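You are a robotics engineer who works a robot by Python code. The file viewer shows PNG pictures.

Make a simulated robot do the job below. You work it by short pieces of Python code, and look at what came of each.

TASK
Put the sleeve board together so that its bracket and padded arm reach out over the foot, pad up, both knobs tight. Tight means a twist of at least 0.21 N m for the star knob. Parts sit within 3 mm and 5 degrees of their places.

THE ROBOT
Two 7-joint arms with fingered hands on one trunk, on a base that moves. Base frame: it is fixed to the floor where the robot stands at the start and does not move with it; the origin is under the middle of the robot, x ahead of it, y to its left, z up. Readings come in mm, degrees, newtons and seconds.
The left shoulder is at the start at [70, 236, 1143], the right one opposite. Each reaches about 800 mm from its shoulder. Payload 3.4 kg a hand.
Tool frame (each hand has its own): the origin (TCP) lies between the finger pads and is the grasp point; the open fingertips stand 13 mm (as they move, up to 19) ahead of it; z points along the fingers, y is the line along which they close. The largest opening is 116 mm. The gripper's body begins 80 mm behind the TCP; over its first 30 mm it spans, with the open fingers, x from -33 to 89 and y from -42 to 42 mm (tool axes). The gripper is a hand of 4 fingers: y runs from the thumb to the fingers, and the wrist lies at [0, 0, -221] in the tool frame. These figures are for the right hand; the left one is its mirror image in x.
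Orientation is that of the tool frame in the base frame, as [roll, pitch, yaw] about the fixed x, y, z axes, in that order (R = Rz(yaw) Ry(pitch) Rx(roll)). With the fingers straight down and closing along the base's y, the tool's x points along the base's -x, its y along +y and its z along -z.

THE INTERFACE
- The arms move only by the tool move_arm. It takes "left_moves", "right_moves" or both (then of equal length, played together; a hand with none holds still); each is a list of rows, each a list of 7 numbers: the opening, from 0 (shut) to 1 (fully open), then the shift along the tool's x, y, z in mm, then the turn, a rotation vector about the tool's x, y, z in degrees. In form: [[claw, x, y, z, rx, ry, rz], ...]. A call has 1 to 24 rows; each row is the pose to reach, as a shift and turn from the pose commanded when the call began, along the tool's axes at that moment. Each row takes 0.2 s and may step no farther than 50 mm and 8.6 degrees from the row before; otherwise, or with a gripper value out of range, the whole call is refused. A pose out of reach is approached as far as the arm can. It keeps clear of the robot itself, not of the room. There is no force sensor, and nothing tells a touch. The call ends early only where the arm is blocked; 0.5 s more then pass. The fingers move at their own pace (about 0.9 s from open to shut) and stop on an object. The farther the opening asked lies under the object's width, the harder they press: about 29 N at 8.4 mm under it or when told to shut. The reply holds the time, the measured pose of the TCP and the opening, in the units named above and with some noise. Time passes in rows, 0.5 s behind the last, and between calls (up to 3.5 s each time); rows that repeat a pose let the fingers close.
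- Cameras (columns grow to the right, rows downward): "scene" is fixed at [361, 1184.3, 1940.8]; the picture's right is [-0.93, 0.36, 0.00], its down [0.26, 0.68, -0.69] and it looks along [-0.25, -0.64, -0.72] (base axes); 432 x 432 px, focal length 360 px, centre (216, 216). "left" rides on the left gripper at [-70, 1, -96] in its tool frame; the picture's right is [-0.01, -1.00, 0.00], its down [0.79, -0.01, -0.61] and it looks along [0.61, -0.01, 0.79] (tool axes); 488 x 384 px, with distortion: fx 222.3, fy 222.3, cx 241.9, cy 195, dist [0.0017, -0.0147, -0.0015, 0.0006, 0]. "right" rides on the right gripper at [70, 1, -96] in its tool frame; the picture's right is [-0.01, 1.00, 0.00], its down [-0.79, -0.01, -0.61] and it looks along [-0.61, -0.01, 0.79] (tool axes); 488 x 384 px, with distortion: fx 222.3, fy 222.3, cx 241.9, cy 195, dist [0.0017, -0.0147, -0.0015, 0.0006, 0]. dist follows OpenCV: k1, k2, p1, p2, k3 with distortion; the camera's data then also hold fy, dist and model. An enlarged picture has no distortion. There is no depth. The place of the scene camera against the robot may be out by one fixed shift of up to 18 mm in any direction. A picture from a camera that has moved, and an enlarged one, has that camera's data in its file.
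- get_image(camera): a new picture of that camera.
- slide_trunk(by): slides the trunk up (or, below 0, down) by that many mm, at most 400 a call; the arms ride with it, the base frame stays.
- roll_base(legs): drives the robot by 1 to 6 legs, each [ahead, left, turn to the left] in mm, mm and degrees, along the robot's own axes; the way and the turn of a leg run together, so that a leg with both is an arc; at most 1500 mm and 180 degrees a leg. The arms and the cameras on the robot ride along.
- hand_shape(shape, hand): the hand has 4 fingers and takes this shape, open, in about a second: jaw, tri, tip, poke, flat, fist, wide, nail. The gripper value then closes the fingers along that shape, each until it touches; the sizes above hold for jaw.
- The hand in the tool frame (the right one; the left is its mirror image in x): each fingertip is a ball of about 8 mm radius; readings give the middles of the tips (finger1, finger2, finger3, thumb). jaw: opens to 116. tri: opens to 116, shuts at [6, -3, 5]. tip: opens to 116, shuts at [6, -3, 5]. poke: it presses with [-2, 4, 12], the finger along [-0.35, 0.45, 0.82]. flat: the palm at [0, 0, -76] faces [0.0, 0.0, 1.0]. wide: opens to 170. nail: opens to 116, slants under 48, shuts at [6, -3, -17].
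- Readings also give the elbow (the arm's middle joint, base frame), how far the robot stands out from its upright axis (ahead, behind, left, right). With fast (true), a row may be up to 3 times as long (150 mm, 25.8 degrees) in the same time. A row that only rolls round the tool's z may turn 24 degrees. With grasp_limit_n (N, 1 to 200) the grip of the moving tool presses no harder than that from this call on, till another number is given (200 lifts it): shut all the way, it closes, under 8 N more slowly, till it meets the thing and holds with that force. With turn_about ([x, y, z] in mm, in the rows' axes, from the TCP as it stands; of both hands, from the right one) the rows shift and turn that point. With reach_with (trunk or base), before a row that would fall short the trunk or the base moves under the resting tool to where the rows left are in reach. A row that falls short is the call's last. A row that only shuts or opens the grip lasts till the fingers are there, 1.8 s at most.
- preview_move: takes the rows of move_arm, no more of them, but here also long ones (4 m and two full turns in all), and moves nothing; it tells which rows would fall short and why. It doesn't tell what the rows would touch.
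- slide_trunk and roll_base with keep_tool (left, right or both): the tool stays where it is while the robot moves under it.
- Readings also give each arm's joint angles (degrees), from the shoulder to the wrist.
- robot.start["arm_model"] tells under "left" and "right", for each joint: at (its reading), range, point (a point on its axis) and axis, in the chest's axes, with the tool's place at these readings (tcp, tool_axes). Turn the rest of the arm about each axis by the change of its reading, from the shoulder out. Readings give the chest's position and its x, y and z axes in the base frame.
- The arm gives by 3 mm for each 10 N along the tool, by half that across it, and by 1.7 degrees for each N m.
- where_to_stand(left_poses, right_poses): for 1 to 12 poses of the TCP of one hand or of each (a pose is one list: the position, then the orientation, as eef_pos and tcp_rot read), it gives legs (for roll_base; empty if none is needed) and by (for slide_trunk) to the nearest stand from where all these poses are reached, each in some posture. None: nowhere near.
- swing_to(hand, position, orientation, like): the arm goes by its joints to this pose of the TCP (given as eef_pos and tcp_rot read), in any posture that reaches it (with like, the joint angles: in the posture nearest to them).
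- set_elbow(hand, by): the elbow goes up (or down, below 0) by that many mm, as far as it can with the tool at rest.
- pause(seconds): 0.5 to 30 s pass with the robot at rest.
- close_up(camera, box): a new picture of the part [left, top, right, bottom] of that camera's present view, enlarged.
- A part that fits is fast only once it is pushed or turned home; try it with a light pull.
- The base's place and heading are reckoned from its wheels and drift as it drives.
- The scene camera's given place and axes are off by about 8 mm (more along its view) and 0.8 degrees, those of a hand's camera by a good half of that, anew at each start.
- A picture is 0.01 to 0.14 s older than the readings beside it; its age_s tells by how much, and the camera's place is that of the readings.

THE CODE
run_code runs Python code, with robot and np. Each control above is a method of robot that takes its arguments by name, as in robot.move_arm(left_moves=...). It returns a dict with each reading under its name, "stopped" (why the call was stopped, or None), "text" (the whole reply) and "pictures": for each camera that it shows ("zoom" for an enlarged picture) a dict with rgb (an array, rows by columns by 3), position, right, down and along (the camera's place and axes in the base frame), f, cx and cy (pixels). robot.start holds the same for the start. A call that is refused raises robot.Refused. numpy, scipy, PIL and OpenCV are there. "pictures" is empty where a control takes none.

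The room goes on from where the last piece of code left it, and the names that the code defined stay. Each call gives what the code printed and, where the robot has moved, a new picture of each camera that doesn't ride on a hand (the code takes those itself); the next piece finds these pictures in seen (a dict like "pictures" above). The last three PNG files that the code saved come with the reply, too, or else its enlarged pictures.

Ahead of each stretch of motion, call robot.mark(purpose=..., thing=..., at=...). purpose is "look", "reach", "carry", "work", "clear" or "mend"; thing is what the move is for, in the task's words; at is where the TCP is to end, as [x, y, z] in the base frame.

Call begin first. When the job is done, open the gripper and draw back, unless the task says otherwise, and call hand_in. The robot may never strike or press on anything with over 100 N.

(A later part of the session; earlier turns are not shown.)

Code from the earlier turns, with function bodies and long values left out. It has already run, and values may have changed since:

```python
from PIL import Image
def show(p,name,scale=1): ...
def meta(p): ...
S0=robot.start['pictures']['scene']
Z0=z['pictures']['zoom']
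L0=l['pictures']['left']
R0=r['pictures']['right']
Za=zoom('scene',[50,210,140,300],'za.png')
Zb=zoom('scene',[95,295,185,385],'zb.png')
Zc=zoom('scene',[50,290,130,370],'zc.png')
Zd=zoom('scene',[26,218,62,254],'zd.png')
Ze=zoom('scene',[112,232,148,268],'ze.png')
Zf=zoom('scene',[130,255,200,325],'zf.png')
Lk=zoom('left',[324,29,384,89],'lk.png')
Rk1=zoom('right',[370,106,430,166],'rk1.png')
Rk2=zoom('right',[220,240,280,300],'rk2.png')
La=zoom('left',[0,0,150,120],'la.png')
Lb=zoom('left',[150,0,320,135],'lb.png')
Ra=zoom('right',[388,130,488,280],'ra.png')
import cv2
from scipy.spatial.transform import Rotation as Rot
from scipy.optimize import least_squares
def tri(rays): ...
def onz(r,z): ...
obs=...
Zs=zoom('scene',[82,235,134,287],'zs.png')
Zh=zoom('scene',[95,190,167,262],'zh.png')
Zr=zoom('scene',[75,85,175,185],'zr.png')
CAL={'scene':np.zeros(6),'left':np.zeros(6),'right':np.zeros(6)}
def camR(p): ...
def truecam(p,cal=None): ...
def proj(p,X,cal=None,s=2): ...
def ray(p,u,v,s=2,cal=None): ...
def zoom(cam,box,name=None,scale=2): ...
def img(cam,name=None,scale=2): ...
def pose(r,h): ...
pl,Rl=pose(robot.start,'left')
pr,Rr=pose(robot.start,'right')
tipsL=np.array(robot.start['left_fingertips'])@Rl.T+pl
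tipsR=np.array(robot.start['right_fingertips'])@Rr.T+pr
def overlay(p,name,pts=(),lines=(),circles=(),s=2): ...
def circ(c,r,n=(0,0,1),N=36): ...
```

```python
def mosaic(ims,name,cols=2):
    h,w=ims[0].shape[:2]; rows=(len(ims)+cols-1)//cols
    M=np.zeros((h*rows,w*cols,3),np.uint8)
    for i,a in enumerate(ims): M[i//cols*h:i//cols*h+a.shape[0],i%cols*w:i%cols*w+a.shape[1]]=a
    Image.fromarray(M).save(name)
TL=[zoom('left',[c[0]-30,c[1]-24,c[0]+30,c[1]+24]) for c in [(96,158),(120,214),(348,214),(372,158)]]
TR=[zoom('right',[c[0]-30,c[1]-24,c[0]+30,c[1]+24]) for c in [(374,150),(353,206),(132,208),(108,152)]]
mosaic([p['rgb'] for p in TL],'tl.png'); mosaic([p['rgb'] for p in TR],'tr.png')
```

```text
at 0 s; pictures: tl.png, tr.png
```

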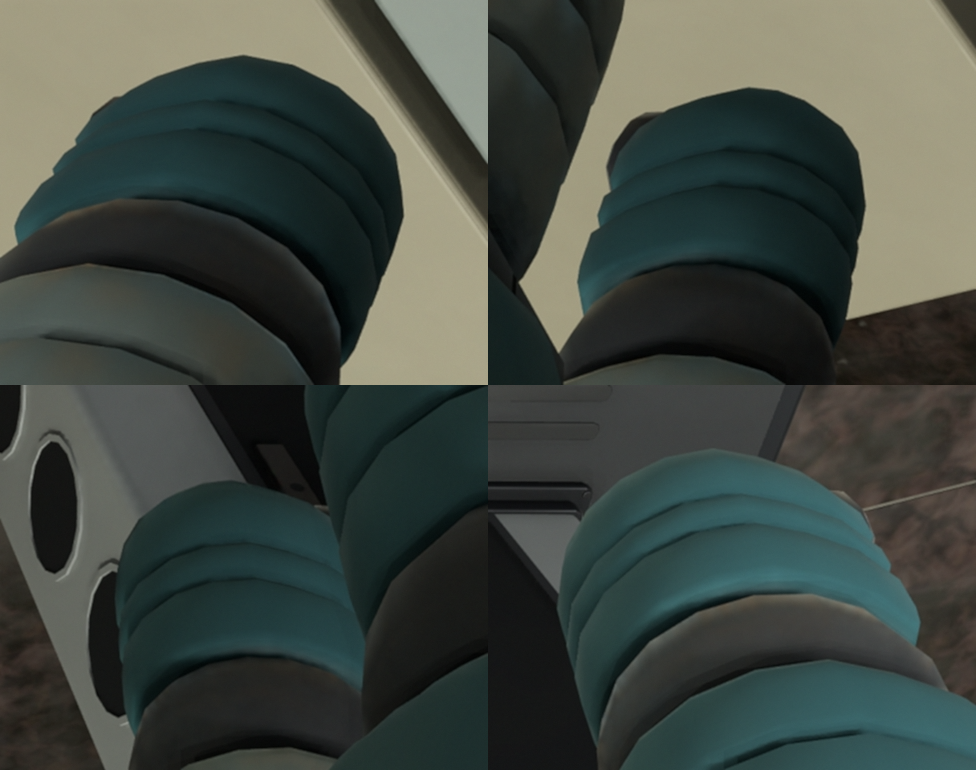

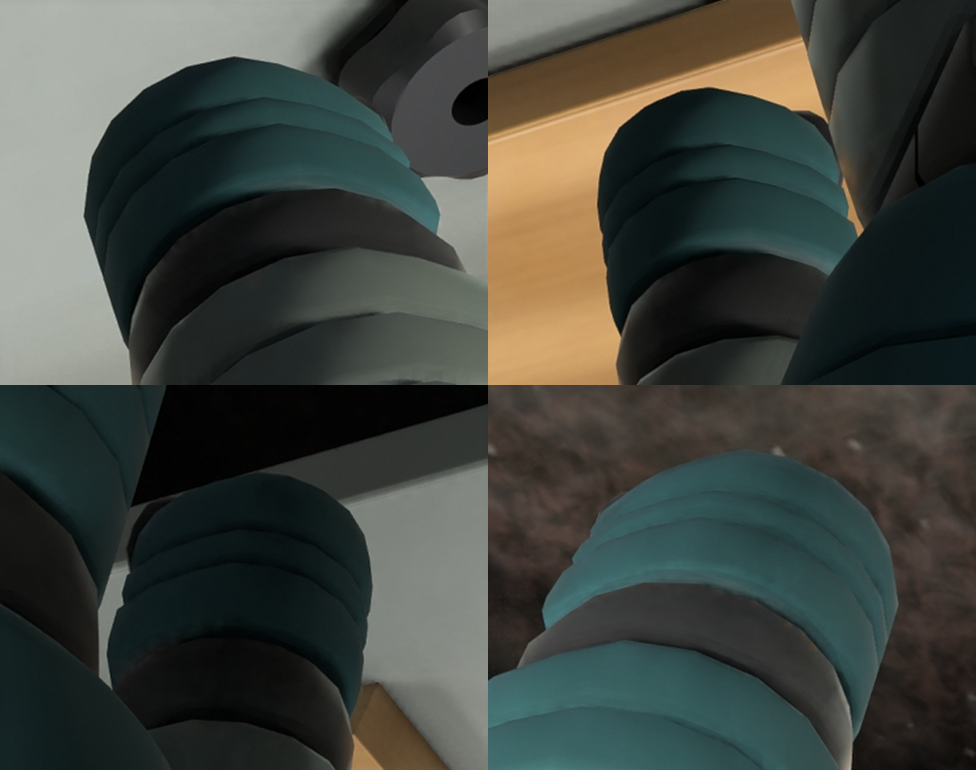

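```python
nomL=np.array([[-19,66,5],[19,66,5],[19,-66,5],[-19,-66,5.]]); nomR=nomL*[-1,1,1]
tipsL=nomL@Rl.T+pl; tipsR=nomR@Rr.T+pr
tipobs=[(TL[0],tipsL[0],[(244,55),(300,67),(362,106),(396,161),(403,215)]),
(TL[1],tipsL[1],[(261,88),(310,98),(352,126),(371,163),(377,207)]),
(TL[2],tipsL[2],[(231,96),(181,104),(139,131),(120,172),(115,213)]),
(TL[3],tipsL[3],[(240,64),(182,77),(120,111),(80,165),(70,222)]),
(TR[0],tipsR[0],[(237,57),(181,68),(125,105),(92,158),(84,216)]),
(TR[1],tipsR[1],[(218,87),(170,97),(131,126),(113,160),(109,206)]),
(TR[2],tipsR[2],[(266,88),(310,98),(347,126),(367,160),(372,200)]),
(TR[3],tipsR[3],[(252,65),(310,76),(367,112),(402,165),(410,222)])]
OBS={
 'k1':[(Ze,456,434),(Lk,505,398),(Rk1,524,421)],
 'k2':[(Zd,420,405),(Rk2,495,436)],
 'bhA':[(Zb,474,373.5),(La,247,269)],
 'bhB':[(Zb,644.5,263),(La,494.5,618)],
 'bc1':[(Zb,679,182),(La,648,706)],
 'bc2':[(Zb,739,267),(La,507,750)],
 'bc1b':[(La,820,605)],
 'bc2b':[(Zb,760,392)],
 'bc3':[(Zb,90,560)],'bc4':[(Zb,148,659)],'bc4b':[(Zb,156,675)],'bc5':[(Zb,471,588)],
 'sAt':[(Zs,250,173.5),(Ra,722,686)],
 'sBt':[(Zs,407.5,348.5)],
 'sAb':[(Zs,374.5,513)],
 'sBb':[(Zs,525.5,684),(Ra,653,305)],
 'blk1':[(Zf,222,279),(Lb,569,484)],
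 'blk2':[(Zf,160,320),(Lb,543,387)],
 'blk3':[(Zf,486,597),(Lb,113,648)],
 'blk4':[(Zf,424,641),(Lb,72,571)],
 'blk3b':[(Zf,493,637)],'blk4b':[(Zf,429,681)],
 'ahA':[(Zc,468.5,427)],'ahB':[(Zc,270.5,556.5)],
 'fL1':[(Zh,502,724)],'fL2':[(Zh,646,683)],
}
def constraints(P):
    r=[]
    def samez(ns,w=0.3):
        z=np.array([P[n][2] for n in ns]); r.extend((z-z.mean())/w)
    def vert(a,b,w=0.3): r.extend((P[a][:2]-P[b][:2])/w)
    samez(['k1','k2']); samez(['bhA','bhB','bc1','bc2','bc3','bc4']); samez(['bc1b','bc2b','bc5','blk3b','blk4b'])
    samez(['blk1','blk2','blk3','blk4']); samez(['sAt','sBt']); samez(['sAb','sBb']); samez(['ahA','ahB'])
    vert('bc1','bc1b');vert('bc2','bc2b');vert('bc4','bc4b');vert('sAt','sAb');vert('sBt','sBb');vert('blk3','blk3b');vert('blk4','blk4b')
    d=lambda a,b:np.linalg.norm(P[a]-P[b])
    r.append((d('sAt','sBt')-d('bhA','bhB'))/0.2); r.append((P['ahA'][2]-P['blk1'][2]-18)/3)
    r.extend((P['fL1']-tipsL[0])/1.5); r.extend((P['fL2']-tipsL[1])/1.5)
    return r
def BA(OBS,constraints,P0=None,verbose=True,extra=None):
    names=list(OBS)
    def init(n):
        if P0 and n in P0: return P0[n]
        if len(OBS[n])>1: return tri([ray(*a) for a in OBS[n]])[0]
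        return onz(ray(*OBS[n][0]),850)
    x0=np.r_[CAL['scene'],CAL['left'],CAL['right'],8.3,np.concatenate([init(n) for n in names])]
    def unpack(x):
        return {'scene':x[:6],'left':x[6:12],'right':x[12:18]},x[18],{n:x[19+3*i:22+3*i] for i,n in enumerate(names)}
    def res(x,detail=False):
        cal,rt,P=unpack(x); r=[]
        r.extend(cal['scene']/[12,12,14,.6,.6,.6])
        for c in('left','right'): r.extend(cal[c]/[2.5,2.5,4,.35,.35,.35])
        for n in names:
            for p,u,v in OBS[n]:
                o,d=ray(p,u,v,cal=cal); R=camR(p); e=(P[n]-o); dist=e@d; e=e-d*dist
                a=np.cross(d,R[:,1]); a/=np.linalg.norm(a); b=np.cross(d,a)
                sg=0.35 if p['cam']=='scene' else 0.3+0.0008*dist
                r.extend([e@a/sg,e@b/sg])
                if detail: print(n,p['cam'],round(e@a,2),round(e@b,2),end=' | ')
        for p,T,uvs in tipobs:
            for u,v in uvs:
                o,d=ray(p,u,v,s=1,cal=cal); r.append((np.linalg.norm(np.cross(T-o,d))-rt)/0.8)
        r.extend(constraints(P)); 
        if extra: r.extend(extra(cal,P))
        return np.array(r)
    s=least_squares(res,x0,loss='soft_l1',f_scale=2)
    cal,rt,P=unpack(s.x)
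    if verbose:
        res(s.x,True); print(); print('cost',s.cost,'rt',rt)
        C=np.sqrt(np.diag(np.linalg.inv(s.jac.T@s.jac))); sc,_,sP=unpack(C)
        for c in cal: print(c,cal[c],sc[c])
        for n in names: print(n,P[n],sP[n])
    return cal,P
cal,P=BA(OBS,constraints)
CAL.update(cal)
```

```text
k1 scene -0.03 -0.02 | k1 left -0.04 0.1 | k1 right 0.04 0.05 | k2 scene -0.01 0.02 | k2 right -0.05 -0.11 | bhA scene -0.08 -0.1 | bhA left -0.3 0.31 | bhB scene -0.04 -0.14 | bhB left -0.47 0.18 | bc1 scene 0.09 0.16 | bc1 left 0.3 0.03 | bc2 scene 0.05 0.21 | bc2 left 0.38 -0.18 | bc1b left 0.21 -0.4 | bc2b scene -0.01 -0.09 | bc3 scene 0.0 0.0 | bc4 scene 0.03 -0.01 | bc4b scene -0.03 0.01 | bc5 scene 0.0 0.0 | sAt scene -0.03 -0.02 | sAt right -0.1 -0.16 | sBt scene -0.09 -0.02 | sAb scene 0.01 0.04 | sBb scene 0.12 -0.01 | sBb right 0.1 0.2 | blk1 scene -0.24 -0.04 | blk1 left -0.28 0.73 | blk2 scene 0.22 -0.07 | blk2 left -0.02 -0.8 | blk3 scene -0.07 0.08 | blk3 left 0.21 0.24 | blk4 scene 0.31 -0.01 | blk4 left 0.0 -0.24 | blk3b scene 0.02 0.01 | blk4b scene -0.23 -0.0 | ahA scene -0.0 -0.0 | ahB scene 0.0 -0.0 | fL1 scene 0.04 0.01 | fL2 scene -0.02 0.02 | 
cost 10.647415608818521 rt 7.528236418286399
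scene [ 2.87 -9.29 12.5  -0.19  0.47 -0.3 ] [3.49 3.79 7.04 0.17 0.15 0.14]
left [ 5.21 -1.11  2.   -0.17  0.03  0.24] [0.67 0.64 0.91 0.18 0.22 0.15]
right [-0.16  1.02 -2.31 -0.19 -0.04  0.12] [0.76 0.69 0.96 0.21 0.26 0.13]
k1 [341.   226.49 803.09] [0.93 1.06 1.64]
k2 [660.96  21.83 803.05] [2.36 1.54 1.71]
bhA [370.81 627.55 877.22] [1.05 1.79 1.66]
bhB [309.5  609.84 877.24] [1.02 1.69 1.66]
bc1 [291.03 585.04 877.03] [1.03 1.58 1.66]
bc2 [280.72 621.69 876.99] [1.12 1.74 1.66]
bc1b [291.1  584.99 783.67] [1.07 1.62 2.18]
bc2b [280.71 621.63 783.73] [1.14 1.76 2.19]
bc3 [495.94 644.99 877.12] [1.46 2.02 1.68]
bc4 [484.38 681.95 877.12] [1.46 2.19 1.68]
bc4b [484.41 681.95 864.68] [1.46 2.21 2.19]
bc5 [390.83 653.48 783.71] [1.22 2.03 2.19]
sAt [451.19 268.24 929.27] [1.12 1.29 1.51]
sBt [427.18 327.38 929.32] [1.02 1.4  1.55]
sAb [451.19 268.27 805.17] [1.14 1.32 1.88]
sBb [427.12 327.4  805.21] [1.04 1.41 1.87]
blk1 [308.53 379.81 806.49] [0.88 1.01 1.98]
blk2 [329.75 387.36 806.41] [0.87 1.   1.98]
blk3 [263.82 511.25 806.4 ] [1.04 1.31 1.98]
blk4 [284.43 518.48 806.39] [1.   1.32 1.97]
blk3b [263.81 511.26 783.7 ] [1.05 1.33 2.18]
blk4b [284.59 518.43 783.72] [1.01 1.34 2.18]
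ahA [524.03 526.7  824.49] [1.59 2.31 3.59]
ahB [584.26 547.32 824.49] [1.95 2.41 3.62]
fL1 [ 327.73  462.86 1078.68] [0.81 1.21 1.31]
fL2 [ 290.8   462.77 1078.76] [0.83 1.2  1.3 ]
at 0 s; pictures: none, as the robot has not moved
```

```python
zt=783.7
def Q(p,u,v,z): return onz(ray(p,u,v),z)
a=P['ahA']-P['ahB']; print('arm holes',np.linalg.norm(a),np.degrees(np.arctan2(a[1],a[0])))
ea=a/np.linalg.norm(a); na=np.cross([0,0,1],ea)
def loc(X): return np.array([(X-P['ahB'])@ea,(X-P['ahB'])@na,X[2]])
for nm,p,u,v,z in [('wood edge near pad',Zc,650,497,824.5),('wood far near pad',Zc,478,245,824.5),('far edge',Zc,115,472,824.5),('rear',Zc,97,515,824.5),('rear',Zc,228,750,824.5),('near edge',Zc,275,760,824.5),('near bottom',Zc,285,780,806.5),('near bottom2',Zc,657,522,806.5),
   ('pad far',Zc,484,229,832),('pad near',Zc,658,490,832),('pad far edge',Zf,0,457,832),('pad far edge',Zf,530,171,832),('pad tip',Zf,640,195,832),('near bottom',Zf,0,842,806.5),('near bottom',Zf,640,345,806.5),('near bottom',Zf,420,512,806.5),
   ('L far',Lb,318,0,830),('L far',Lb,512,770,830),('L near',Lb,0,296,830),('L near',Lb,272,770,830),('Ltip',L0,455,331,830),('blk',Zc,566,641,806.5),('blk',Zc,501,685,806.5),('blk',Zc,290,349,806.5),('blk',Zc,358,307,806.5)]:
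    print(nm,Q(p,u,v,z),loc(Q(p,u,v,z)))
s=P['sAt']-P['sBt']; print('studs',np.linalg.norm(s),np.degrees(np.arctan2(s[1],s[0])))
b=P['bhA']-P['bhB']; print('bracket',np.linalg.norm(b),np.degrees(np.arctan2(b[1],b[0])))
print('foot',[Q(Za,u,v,805) for u,v in [(770,585),(770,620),(545,768),(510,765),(68,195),(280,85),(150,100)]])
print('table edge',Q(R0,352,335,zt),Q(R0,970,150,zt),Q(L0,258,316,zt),Q(L0,970,103,zt),Q(R0,520,630,zt))
for nm,p,uv,k in [('k1',Lk,[(612,243),(647,378),(525,543),(395,543),(350,412),(455,235)],'k1'),('k1top',Lk,[(545,254),(470,535),(380,430),(631,360)],'k1'),('k1hole',Lk,[(520,354),(490,442),(465,405),(545,390)],'k1'),
   ('k2',Zd,[(490,344),(527,400),(460,480),(355,485),(320,430),(392,352)],'k2')]:
    for u,v in uv:
        d=Q(p,u,v,803 if len(uv)==4 else 801)-P[k]; print(nm,np.hypot(*d[:2]).round(1),np.degrees(np.arctan2(d[1],d[0])).round(0))
```

```text
arm holes 63.663764227132184 -161.10197149486072
wood edge near pad [476.52 568.43 824.5 ] [ 95.1  -54.87 824.5 ]
wood far near pad [512.79 466.23 824.5 ] [ 93.88  53.57 824.5 ]
far edge [624.92 503.84 824.5 ] [-24.39  54.3  824.5 ]
rear [631.01 515.93 824.5 ] [-34.07  44.83 824.5 ]
rear [601.69 601.89 824.5 ] [-34.17 -45.98 824.5 ]
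near edge [589.5  609.56 824.5 ] [-25.12 -57.19 824.5 ]
near bottom [591.26 607.43 806.5 ] [-26.09 -54.61 806.5 ]
near bottom2 [477.88 567.4  806.5 ] [ 94.14 -53.45 806.5 ]
pad far [509.19 466.06 832.  ] [ 97.34  52.56 832.  ]
pad near [473.1  571.13 832.  ] [ 97.46 -58.54 832.  ]
pad far edge [383.13 434.2  832.  ] [226.93  41.88 832.  ]
pad far edge [214.09 392.38 832.  ] [400.4   26.69 832.  ]
pad tip [185.74 412.33 832.  ] [420.76  -1.37 832.  ]
near bottom [408.54 536.88 806.5 ] [169.62 -47.04 806.5 ]
near bottom [197.89 446.35 806.5 ] [398.25 -29.62 806.5 ]
near bottom [274.19 478.06 806.5 ] [315.79 -34.91 806.5 ]
L far [403.56 435.46 830.  ] [207.18  47.3  830.  ]
L far [236.99 395.3  830.  ] [377.79  31.34 830.  ]
L near [351.32 514.17 830.  ] [231.12 -44.09 830.  ]
L near [236.6 464.5 830. ] [355.74 -34.25 830.  ]
Ltip [180.22 415.85 830.  ] [424.84  -6.48 830.  ]
blk [509.27 594.76 806.5 ] [ 55.58 -69.17 806.5 ]
blk [529.12 601.33 806.5 ] [ 34.67 -68.96 806.5 ]
blk [575.14 470.38 806.5 ] [ 33.55  69.83 806.5 ]
blk [553.62 463.3  806.5 ] [ 56.2   69.56 806.5 ]
studs 63.82082276172163 -67.90391414663625
bracket 63.82018847656747 16.117085781297142
foot [array([364.42, 325.74, 805.  ]), array([367.8 , 342.05, 805.  ]), array([460.64, 378.27, 805.  ]), array([472.75, 372.31, 805.  ]), array([606.58,  17.4 , 805.  ]), array([513.52, -17.39, 805.  ]), array([568.42, -28.17, 805.  ])]
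table edge [ 394.74 -100.06  783.7 ] [263.85 312.75 783.7 ] [169.39 612.48 783.7 ] [356.78  18.22 783.7 ] [904.62  53.93 783.7 ]
k1 16.8 -29.0
k1 16.8 -84.0
k1 17.1 -152.0
k1 16.9 154.0
k1 16.8 96.0
k1 18.2 32.0
k1top 13.8 -0.0
k1top 14.0 -179.0
k1top 13.9 104.0
k1top 13.8 -74.0
k1hole 4.2 -5.0
k1hole 4.5 176.0
k1hole 4.4 101.0
k1hole 4.4 -81.0
k2 16.8 -133.0
k2 16.9 169.0
k2 18.6 105.0
k2 17.4 47.0
k2 16.9 -7.0
k2 16.9 -75.0
at 0 s; pictures: none, as the robot has not moved
```

```python
import time
P0={k:v.copy() for k,v in P.items()}; CAL0={k:v.copy() for k,v in CAL.items()}
th=np.radians(17.5); U=np.array([np.cos(th),np.sin(th),0]); V=np.array([-np.sin(th),np.cos(th),0])
tgt=55*U+145*V; d=tgt[:2]-np.array([1.5,-2.2]); h=np.radians(8.8)
leg=np.array([[np.cos(h),np.sin(h)],[-np.sin(h),np.cos(h)]])@d/0.996
print(tgt,leg)
robot.mark(purpose='reach',thing='bracket',at=[371,628,852])
r=robot.roll_base(legs=[[float(leg[0]),float(leg[1]),17.4]]); print(r['text']); last=r
L1=img('left','l1.png'); R1=img('right','r1.png')
```

```text
[  8.85 154.83   0.  ] [ 31.41 154.67]
time: 2.2
left_eef_pos: [182.3, 632.8, 1082.4]
left_tcp_rot: [179.9, 0.0, -162.3]
left_opening: 116.1
left_shape: jaw
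left_fingertips: [[-19.2, 66.2, 3.9], [19.5, 65.9, 4.9], [18.6, -65.5, 5.3], [-19.3, -65.7, 4.7]]
left_joint angles: [35.2, 120.2, -16.4, 122.5, -57.4, 94.4, -69.7]
left_elbow: [-125.0, 616.8, 1264.4]
right_eef_pos: [276.9, 251.6, 992.2]
right_tcp_rot: [179.9, -0.1, -162.3]
right_opening: 115.9
right_shape: jaw
right_fingertips: [[18.4, 66.4, 4.7], [-19.2, 65.7, 5.1], [-18.9, -66.1, 5.4], [19.2, -66.3, 5.3]]
right_joint angles: [94.0, 17.7, -79.4, 122.5, 99.7, -97.9, 15.9]
right_elbow: [414.1, -15.4, 1165.8]
trunk travel left (down, up): [-650.0, 290.0]
robot x, y, heading: [5.2, 161.1, 17.7]
stands out: [406.0, 263.0, 551.0, 354.0]
chest position: [7.9, 163.1, 1143.3]
chest axes: [[0.9529, 0.3033, -0.0017], [-0.3033, 0.9529, -0.0006], [0.0014, 0.0011, 1.0]]
at 2 s; pictures: scene, l1.png, r1.png
```

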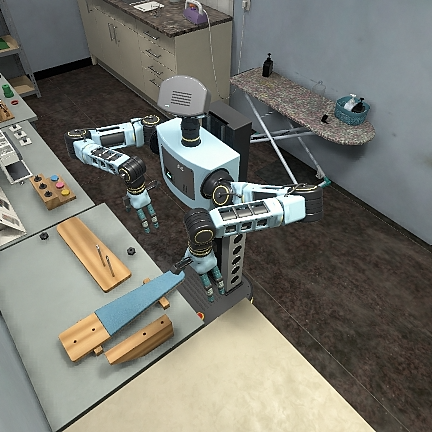

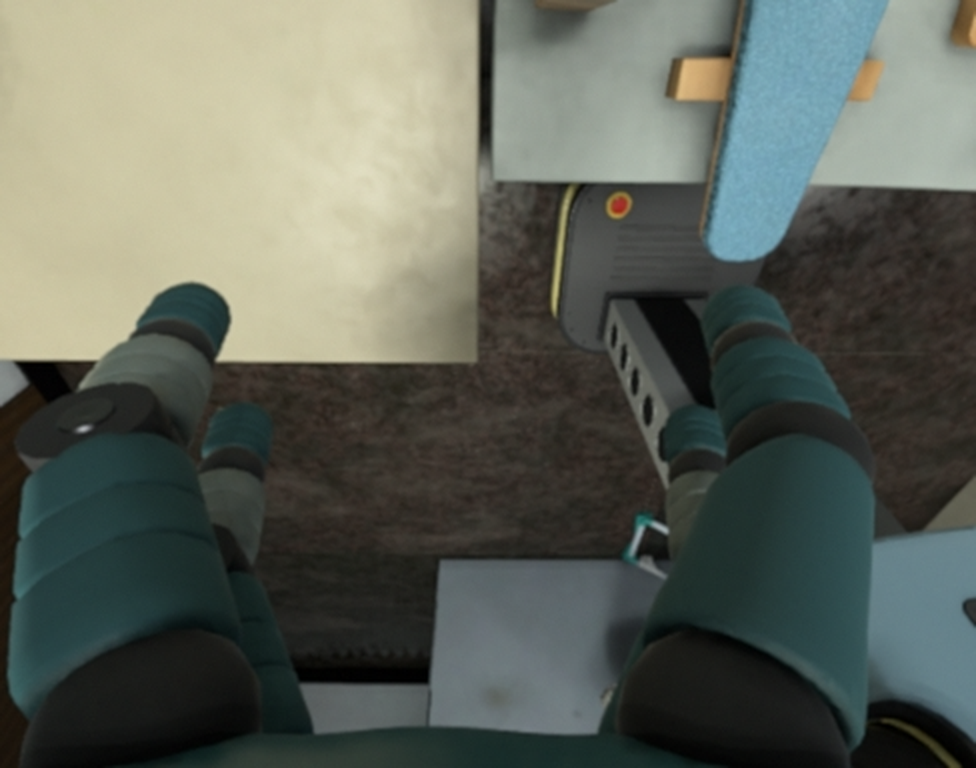

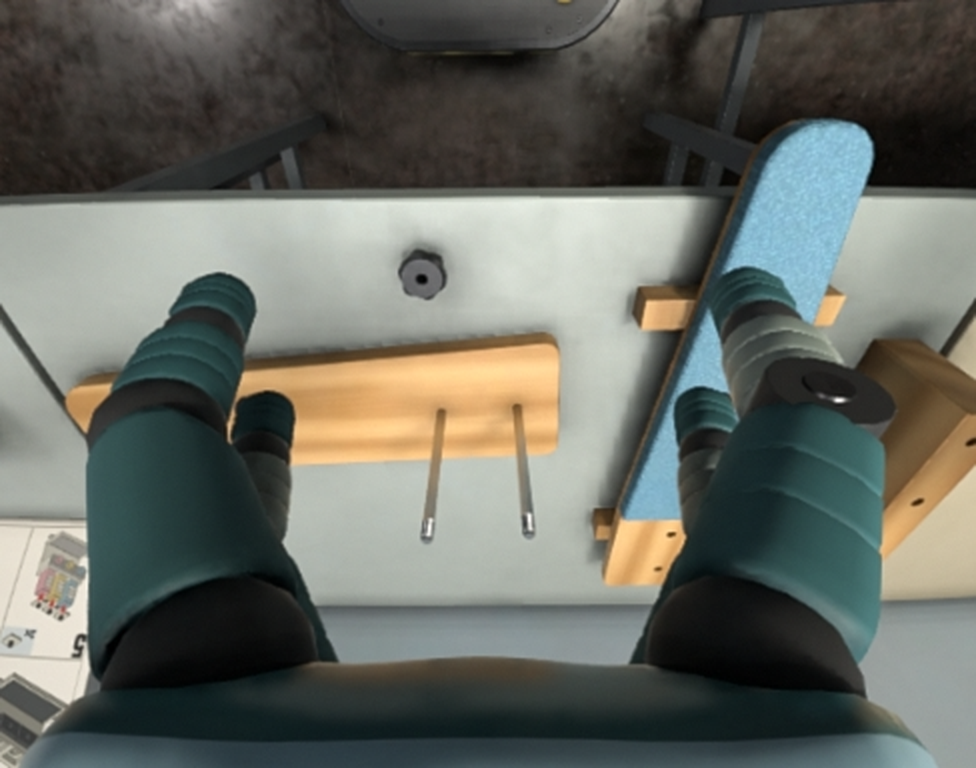

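```python
R1s=zoom('right',[190,190,290,280],'a.png')
R1k=zoom('right',[181,113,241,161])
R1a=zoom('right',[285,245,365,305])
R1b=zoom('right',[300,130,380,190])
R1c=zoom('right',[408,160,488,270])
mosaic([p['rgb'] for p in (R1k,R1a,R1b,R1c)],'b.png')
L1b=zoom('left',[320,0,488,110],'c.png')
```

```text
at 2 s; pictures: a.png, b.png, c.png
```

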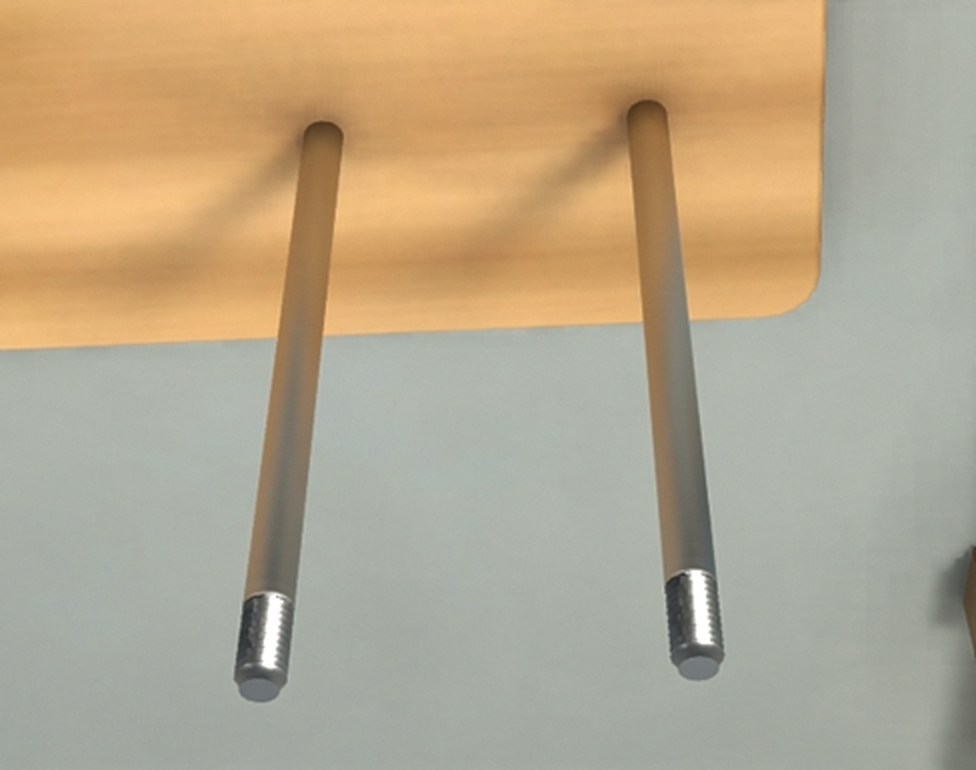

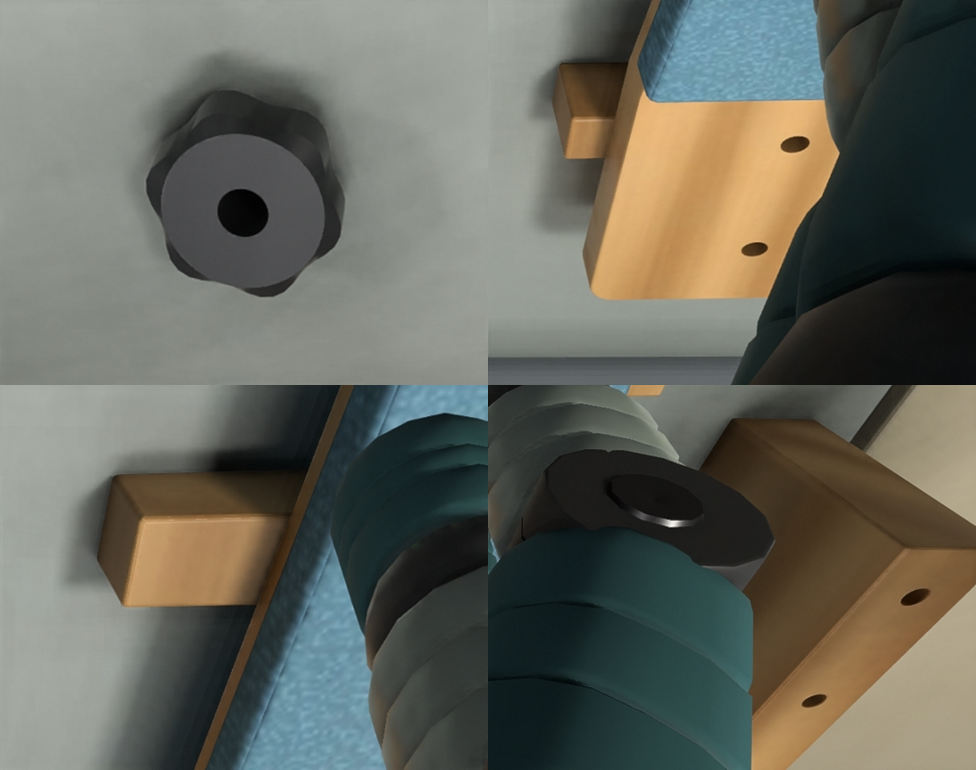

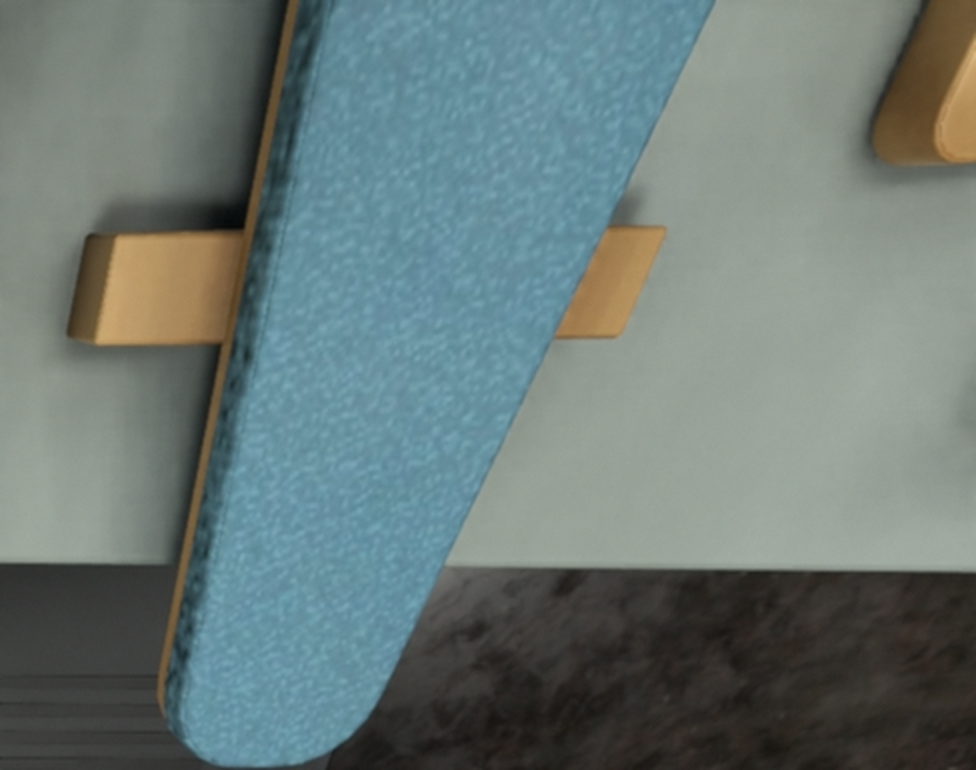

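```python
def key(p): return (p['cam'],)+tuple(np.round(p['position'],1))
K0={key(L0),key(R0)}
CAL['odo']=np.zeros(3)
def odoT(cal):
    o=cal['odo']; return Rot.from_euler('z',o[2],degrees=True).as_matrix(),np.array([o[0],o[1],0])
def truecam(p,cal=None,nogrp=False):
    cal=CAL if cal is None else cal
    c=cal[p['cam']]
    if '_R' not in p: p['_R']=camR(p); p['_k']=key(p)
    R=p['_R']; o=np.array(p['position'],float)+R@c[:3]; R=R@Rot.from_rotvec(np.radians(c[3:])).as_matrix()
    if p.get('_nom'): return o,R
    g=cal.get(p['_k'])
    if g is not None: o=o+g[:3]; R=Rot.from_rotvec(np.radians(g[3:])).as_matrix()@R
    if p['_k'] in K0:
        A,t=odoT(cal); o=A@o+t; R=A@R
    return o,R
for p,_,_ in tipobs: p['_nom']=True
def add(n,*o): OBS.setdefault(n,[]).append(tuple(o))
add('sAt',R1s,260,690.5); add('sBt',R1s,698.5,668.5); add('sAb',R1s,323.5,135); add('sBb',R1s,646.5,113.5)
add('k1',R1k,243*2,213*2); add('ahA',R1a,(795-488)*2,144.5*2); add('ahB',R1a,(754.5-488)*2,249*2)
add('blk1',R1b,140*2,(517-385)*2); add('blk2',R1b,124*2,(606-385)*2)
add('bhB',R1c,(915.5-488)*2,(597-385)*2); add('bhA',R1c,(814-488)*2,(701-385)*2); add('bc1',R1c,(905-488)*2,(548-385)*2); add('bc1b',R1c,(734-488)*2,(419-385)*2); add('bc2b',R1c,(814-488)*2,(420-385)*2)
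add('blk1',L1b,620,338); add('blk2',L1b,667,226); add('blk3',L1b,95,346); add('blk4',L1b,114,235); add('blk3b',L1b,67,336); add('blk4b',L1b,89,234)
for n in('fL1','fL2'): OBS.pop(n)
def constraints(P):
    r=[]
    def samez(ns,w=0.2):
        z=np.array([P[n][2] for n in ns]); r.extend((z-z.mean())/w)
    def vert(a,b,w=0.2): r.extend((P[a][:2]-P[b][:2])/w)
    samez(['k1','k2']); samez(['bhA','bhB','bc1','bc2','bc3','bc4']); samez(['bc1b','bc2b','bc5','blk3b','blk4b'])
    samez(['blk1','blk2','blk3','blk4']); samez(['sAt','sBt']); samez(['sAb','sBb']); samez(['ahA','ahB'])
    vert('bc1','bc1b');vert('bc2','bc2b');vert('bc4','bc4b');vert('sAt','sAb');vert('sBt','sBb');vert('blk3','blk3b');vert('blk4','blk4b')
    d=lambda a,b:np.linalg.norm(P[a]-P[b])
    r.append((d('sAt','sBt')-d('bhA','bhB'))/0.2); r.append((d('sAt','sBt')-d('ahA','ahB'))/0.2)
    return r
def BA(OBS,constraints,P0=None,verbose=True,extra=None,show_pts=None):
    names=list(OBS)
    groups=sorted({key(o[0]) for n in names for o in OBS[n] if o[0]['cam']!='scene'})
    def init(n):
        if P0 and n in P0: return P0[n]
        if len(OBS[n])>1: return tri([ray(*a) for a in OBS[n]])[0]
        return onz(ray(*OBS[n][0]),850)
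    ng=len(groups); b0=22+6*ng
    x0=np.r_[CAL['scene'],CAL['left'],CAL['right'],7.6,CAL['odo'],np.concatenate([CAL.get(g,np.zeros(6)) for g in groups]),np.concatenate([init(n) for n in names])]
    def unpack(x):
        cal={'scene':x[:6],'left':x[6:12],'right':x[12:18],'odo':x[19:22]}
        for i,g in enumerate(groups): cal[g]=x[22+6*i:28+6*i]
        return cal,x[18],{n:x[b0+3*i:b0+3+3*i] for i,n in enumerate(names)}
    def nray(p,u,v,s):
        x=(u/s-p['cx'])/p['f']; y=(v/s-p['cy'])/p.get('fy',p['f'])
        if 'dist' in p:
            K=np.array([[p['f'],0,p['cx']],[0,p['fy'],p['cy']],[0,0,1]]); x,y=cv2.undistortPoints(np.array([[[u/s,v/s]]],float),K,np.array(p['dist']))[0,0]
        d=np.array([x,y,1]); d/=np.linalg.norm(d); a=np.cross([0,1,0],d); a/=np.linalg.norm(a); return d,a,np.cross(d,a)
    pre=[(n,o[0],nray(o[0],o[1],o[2],2),o[3] if len(o)>3 else 1) for n in names for o in OBS[n]]
    pret=[(p,T,nray(p,u,v,1)[0]) for p,T,uvs in tipobs for u,v in uvs]
    def res(x,detail=False):
        cal,rt,P=unpack(x); r=[]; cache={}
        def tc(p):
            k=(key(p),p.get('_nom'))
            if k not in cache: cache[k]=truecam(p,cal)
            return cache[k]
        r.extend(cal['scene']/[12,12,14,.6,.6,.6]); r.extend(cal['odo']/[6,6,.6])
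        for c in('left','right'): r.extend(cal[c]/[2.5,2.5,4,.35,.35,.35])
        for g in groups: r.extend(cal[g]/[.5,.5,.5,.08,.08,.08])
        for n,p,(d,a,b),w in pre:
            o,R=tc(p); e=(P[n]-o)@R; dist=e@d
            sg=w*(0.25 if p['cam']=='scene' else 0.1+0.0005*dist)
            r.extend([e@a/sg,e@b/sg])
            if detail and np.hypot(e@a,e@b)>0.45: print(n,p['cam'],round(e@a,2),round(e@b,2),end=' | ')
        for p,T,d in pret:
            o,R=tc(p); r.append((np.linalg.norm(np.cross(T-o,R@d))-rt)/1.0)
        A,t=odoT(cal); o,R=tc(Zh)
        for T,uv in((tipsL[0],(502,724)),(tipsL[1],(646,683))):
            d,a,b=nray(Zh,*uv,2); e=(A@T+t-o)@R; r.extend([e@a/2,e@b/2])
        r.extend(constraints(P))
        if extra: r.extend(extra(cal,P))
        return np.array(r)
    s=least_squares(res,x0,loss='soft_l1',f_scale=2,max_nfev=40)
    cal,rt,P=unpack(s.x)
    if verbose:
        res(s.x,True); print(); print('cost',s.cost,'rt',rt)
        C=np.sqrt(np.diag(np.linalg.inv(s.jac.T@s.jac))); sc,_,sP=unpack(C)
        for c in cal: print(c if isinstance(c,str) else (c[0],float(c[1])),cal[c],sc[c])
        for n in (show_pts or names): print(n,P[n],sP[n])
    return cal,P
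for n in ('blk1','blk2','blk3','blk4','blk3b','blk4b','bc1','bc2','bc1b','bc2b','sAb','sBb'):
    OBS[n]=[o[:3]+(2,) for o in OBS[n]]
t0=time.time(); cal,P=BA(OBS,constraints,P); CAL.update(cal); print(time.time()-t0)
```

```text
bc1 scene -0.46 -0.47 | bc1 right 1.23 0.12 | bc2 left -0.56 0.3 | sBb right -0.54 -0.35 | blk1 scene 0.46 -0.12 | blk1 left 0.3 -0.41 | blk2 scene -0.52 0.23 | blk2 left -0.21 0.53 | blk3 left 0.01 -0.72 | blk4 scene -0.55 0.21 | blk4 left 0.54 0.71 | blk4b left -0.56 0.23 | 
cost 17.065506465123864 rt 7.511687189537192
scene [ 1.5  -9.18 11.13 -0.22  0.57 -0.19] [2.68 2.94 3.96 0.12 0.12 0.14]
left [ 5.46 -1.14  2.04 -0.18 -0.06  0.16] [0.59 0.71 1.05 0.19 0.17 0.14]
right [-0.39  1.05 -2.41 -0.19  0.05  0.12] [0.47 0.66 1.05 0.13 0.13 0.12]
odo [-1.07  1.11 -0.15] [1.3  1.36 0.17]
('left', 248.2) [-0.02  0.02 -0.1   0.02  0.01 -0.  ] [0.47 0.48 0.49 0.07 0.07 0.08]
('left', 380.1) [ 0.06 -0.03  0.05 -0.01  0.   -0.01] [0.46 0.47 0.46 0.07 0.07 0.08]
('right', 208.7) [ 0.03 -0.01  0.03  0.01 -0.    0.  ] [0.47 0.48 0.42 0.07 0.07 0.07]
('right', 215.4) [-0.02 -0.01  0.06 -0.01 -0.    0.  ] [0.47 0.48 0.45 0.07 0.07 0.07]
k1 [340.44 227.23 803.13] [0.91 0.75 1.29]
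k2 [659.97  21.62 803.11] [1.8  1.71 1.33]
bhA [371.25 628.34 877.67] [1.17 1.14 1.24]
bhB [309.93 610.83 877.69] [1.07 1.07 1.24]
bc1 [291.64 585.6  877.47] [1.07 1.07 1.25]
bc2 [281.2  622.57 877.52] [1.13 1.14 1.25]
bc1b [291.67 585.61 784.09] [1.09 1.08 1.45]
bc2b [281.2  622.56 784.07] [1.13 1.14 1.45]
bc3 [496.49 645.46 877.59] [1.44 1.3  1.25]
bc4 [485.04 682.45 877.59] [1.47 1.36 1.25]
bc4b [485.06 682.45 865.13] [1.47 1.38 1.57]
bc5 [391.41 654.25 784.08] [1.31 1.24 1.46]
sAt [450.75 268.54 929.43] [1.05 0.8  1.11]
sBt [426.94 327.68 929.44] [0.99 0.76 1.11]
sAb [450.75 268.52 804.99] [1.07 0.83 1.34]
sBb [426.9  327.69 805.01] [1.01 0.78 1.34]
blk1 [308.1  380.49 806.58] [0.9  0.77 1.33]
blk2 [329.93 388.26 806.59] [0.93 0.79 1.33]
blk3 [263.74 512.11 806.56] [0.95 0.86 1.34]
blk4 [284.9  519.56 806.54] [0.98 0.88 1.34]
blk3b [263.75 512.14 784.06] [0.95 0.87 1.46]
blk4b [284.95 519.51 784.1 ] [0.98 0.88 1.46]
ahA [524.42 526.59 824.03] [1.33 1.14 1.37]
ahB [584.8  547.02 824.  ] [1.5  1.27 1.38]
2.5233635902404785
at 2 s; pictures: none, as the robot has not moved
```

```python
from scipy.spatial.transform import Slerp
def Rdown(yaw): return Rot.from_euler('xyz',[180,0,yaw],degrees=True).as_matrix()
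def heading(v): return float(np.degrees(np.arctan2(v[1],v[0])))
CMD={h:list(pose(last,h))+[1.0] for h in('left','right')}
def bez(pts,t):
    pts=[np.array(p,float) for p in pts]
    while len(pts)>1: pts=[a*(1-t)+b*t for a,b in zip(pts[:-1],pts[1:])]
    return pts[0]
def ease(t,k=0.6): return (1-k)*t+k*(3*t*t-2*t**3)
def sm(t,a=0,b=1): t=min(1,max(0,(t-a)/(b-a))); return 0.5*t+0.5*(3*t*t-2*t**3)
def path(h,ctrl,R1=None,g1=None,n=None,rot=(0,1),grip=(0,1),start=None,rotvec=None,vmax=42,k=0.6):
    p0,R0,g0=CMD[h] if start is None else start
    R1=R0 if R1 is None else R1; g1=g0 if g1 is None else g1
    pts=[p0]+list(ctrl); T=np.linspace(0,1,400); C=np.array([bez(pts,t) for t in T]); S=np.r_[0,np.cumsum(np.linalg.norm(np.diff(C,axis=0),axis=1))]
    rv=Rot.from_matrix(R1@R0.T).as_rotvec() if rotvec is None else np.radians(rotvec)
    def make(n):
        out=[]
        for i in range(1,n+1):
            t=i/n; s=ease(t,k)*S[-1]; p=np.array([np.interp(s,S,C[:,j]) for j in range(3)]) if S[-1]>1e-6 else C[-1]
            out.append((p,Rot.from_rotvec(rv*sm(t,*rot)).as_matrix()@R0,g0+(g1-g0)*sm(t,*grip)))
        return out
    if n: return make(n)
    for n in range(1,80):
        o=make(n); q=[(p0,R0,g0)]+o
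        if all(np.linalg.norm(a[0]-b[0])<=vmax and np.degrees(Rot.from_matrix(a[1].T@b[1]).magnitude())<=8.3 for a,b in zip(q[:-1],q[1:])): return o
def rows(h,wps):
    p0,R0,_=CMD[h]; out=[]; prev=np.zeros(3)
    for p,R,g in wps:
        rv=np.degrees(Rot.from_matrix(R0.T@R).as_rotvec())
        a=np.linalg.norm(rv)
        if a>1e-6:
            alt=rv*(a-360)/a
            if np.linalg.norm(alt-prev)<np.linalg.norm(rv-prev): rv=alt
        prev=rv
        out.append([float(np.clip(g,0,1))]+[float(x) for x in R0.T@(p-p0)]+[float(x) for x in rv])
    return out
def status(r,hs=('left','right')):
    print('t',r['time'],'stopped',r['stopped'],'chest',r['chest position'])
    for h in hs:
        p,R=pose(r,h); print(h,p,r[h+'_tcp_rot'],'err',p-CMD[h][0],np.degrees(Rot.from_matrix(R@CMD[h][1].T).as_rotvec()),'open',r[h+'_opening'],'\n   q',r[h+'_joint angles'],'elbow',r[h+'_elbow'],'\n   tips',r[h+'_fingertips'])
def go(left=None,right=None,quiet=False,**kw):
    global last
    W={h:w for h,w in(('left',left),('right',right)) if w}
    n=max(len(w) for w in W.values())
    W={h:list(w)+[w[-1]]*(n-len(w)) for h,w in W.items()}
    r=robot.move_arm(**{h+'_moves':rows(h,w) for h,w in W.items()},**kw); last=r
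    if r['stopped']: print('STOPPED',r['text'])
    else:
        for h,w in W.items(): CMD[h]=list(w[-1])
    if not quiet: status(r,list(W))
    return r
def prev(left=None,right=None):
    W={h:w for h,w in(('left',left),('right',right)) if w}
    r=robot.preview_move(**{h+'_moves':rows(h,w) for h,w in W.items()}); print(r['text']); return r
hb=heading(P['bhA']-P['bhB']); hb2=heading((P['bc3']+P['bc4']-P['bc1']-P['bc2'])); hs=heading(P['sAt']-P['sBt']); print(hb,hb2,hs)
G=np.r_[P['bhA'][:2],853]
w=path('left',[[300,630,1070],G+[0,0,170],G+[0,0,100],G],Rdown(180+(hb+hb2)/2),0.58,grip=(0,0.6))
print(len(w)); 
for a in w: print(a[0],round(a[2],2))
prev(left=w)
```

```text
15.937578856222009 16.329344533197396 -68.06383061173256
11
[ 199.43  632.39 1080.27] 0.96
[ 224.64  631.79 1075.81] 0.89
[ 255.65  631.06 1067.61] 0.81
[ 289.61  630.26 1053.7 ] 0.73
[ 322.31  629.49 1031.69] 0.66
[ 347.92  628.89 1000.61] 0.6
[362.71 628.54 964.09] 0.58
[368.94 628.39 927.91] 0.58
[370.86 628.35 895.87] 0.58
[371.23 628.34 870.26] 0.58
[371.25 628.34 853.  ] 0.58
every row is in reach
left fingertips at the last pose, as now bent (base frame): [[370.0, 695.0, 848.0], [333.0, 684.0, 848.0], [370.0, 557.0, 849.0], [407.0, 568.0, 849.0]]
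at 2 s; pictures: scene
```

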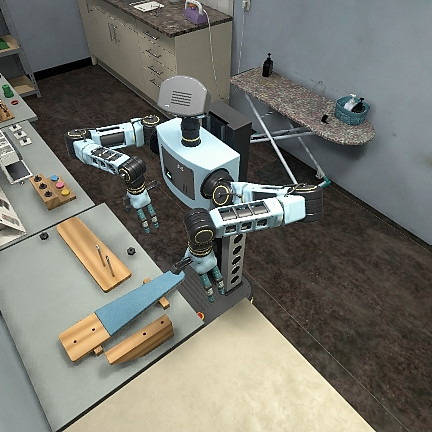

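```python
robot.mark(purpose='reach',thing='bracket',at=[float(x) for x in G])
r=go(left=w)
L2=img('left','l2.png')
Z2=zoom('scene',[95,285,185,375],'z2.png')
pL2=pose(r,'left')
for n in('bhA','bhB','bc1','bc2'): print(n,proj(L2,P[n]))
```

```text
t 5.8 stopped None chest [8.6, 163.2, 1143.2]
left [370.  626.5 851.8] [-179.9, 0.0, -163.8] err [-1.25 -1.84 -1.2 ] [-0.1  -0.03  0.07] open 67.8 
   q [-52.4, 136.5, 22.5, 94.9, -60.4, 52.5, -66.4] elbow [118.1, 630.8, 1246.6] 
   tips [[-18.7, 40.9, 5.0], [18.5, 41.2, 5.4], [18.9, -41.6, 5.4], [-18.6, -41.7, 5.6]]
bhA [461.08 453.15]
bhB [464.78 601.33]
bc1 [522.68 637.04]
bc2 [408.77 636.55]
at 6 s; pictures: scene, l2.png, z2.png
```

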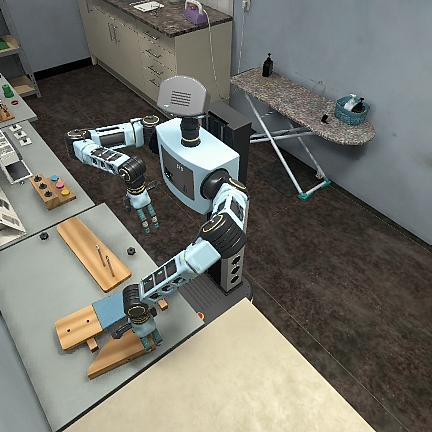

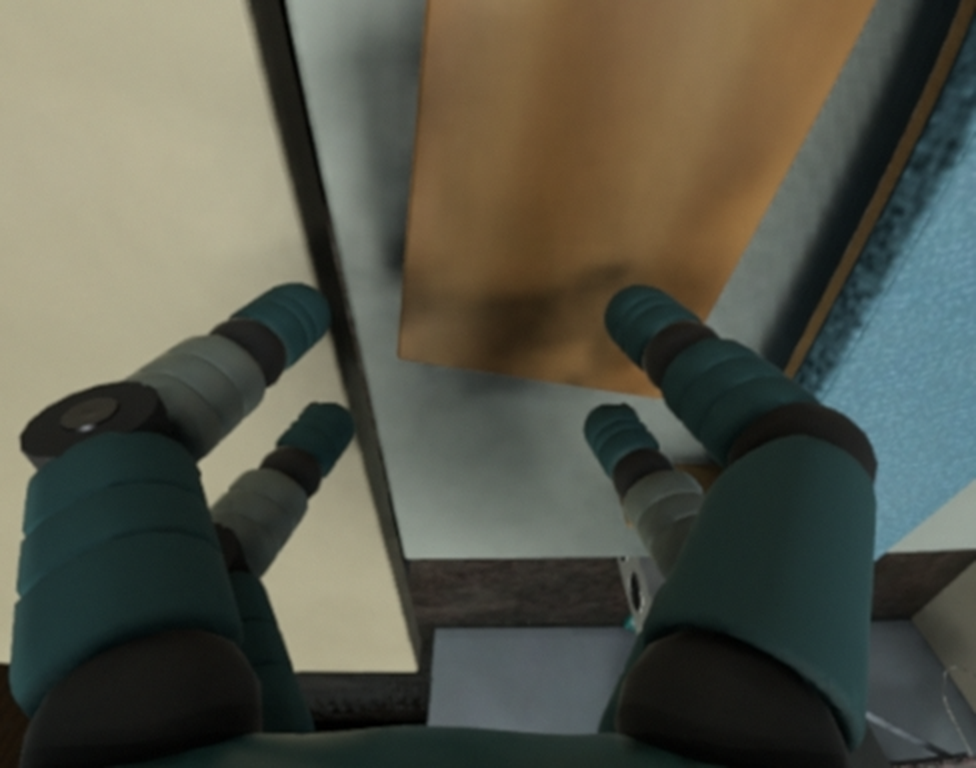

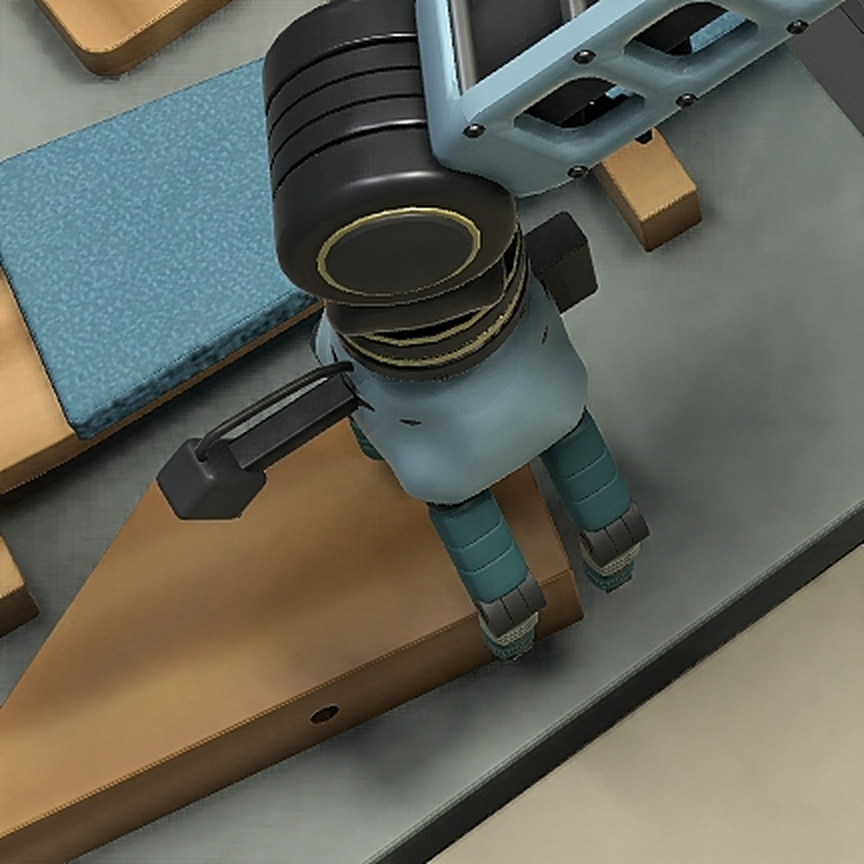

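```python
print(r['text'])
Z3=zoom('scene',[20,200,220,400],'a.png')
Z3b=zoom('scene',[78,315,158,395],'b.png')
R2=img('right','c.png')
```

```text
time: 5.8
left_eef_pos: [370.0, 626.5, 851.8]
left_tcp_rot: [-179.9, 0.0, -163.8]
left_opening: 67.8
left_shape: jaw
left_fingertips: [[-18.7, 40.9, 5.0], [18.5, 41.2, 5.4], [18.9, -41.6, 5.4], [-18.6, -41.7, 5.6]]
left_joint angles: [-52.4, 136.5, 22.5, 94.9, -60.4, 52.5, -66.4]
left_elbow: [118.1, 630.8, 1246.6]
right_eef_pos: [275.8, 253.2, 991.5]
right_tcp_rot: [-180.0, -0.1, -162.3]
right_opening: 115.9
right_shape: jaw
right_fingertips: [[18.4, 66.4, 4.7], [-19.2, 65.7, 5.1], [-18.9, -66.1, 5.4], [19.2, -66.3, 5.3]]
right_joint angles: [94.1, 17.5, -79.4, 122.6, 99.7, -97.9, 16.1]
right_elbow: [419.2, -14.5, 1166.7]
left joints allow a turn about the tool's z of: [110.0, -240.0]
trunk travel left (down, up): [-650.0, 290.0]
robot x, y, heading: [5.2, 161.1, 17.7]
stands out: [585.0, 263.0, 492.0, 353.0]
chest position: [8.6, 163.2, 1143.2]
chest axes: [[0.9529, 0.3033, -0.0027], [-0.3033, 0.9529, -0.0011], [0.0023, 0.0018, 1.0]]
at 6 s; pictures: a.png, b.png, c.png
```

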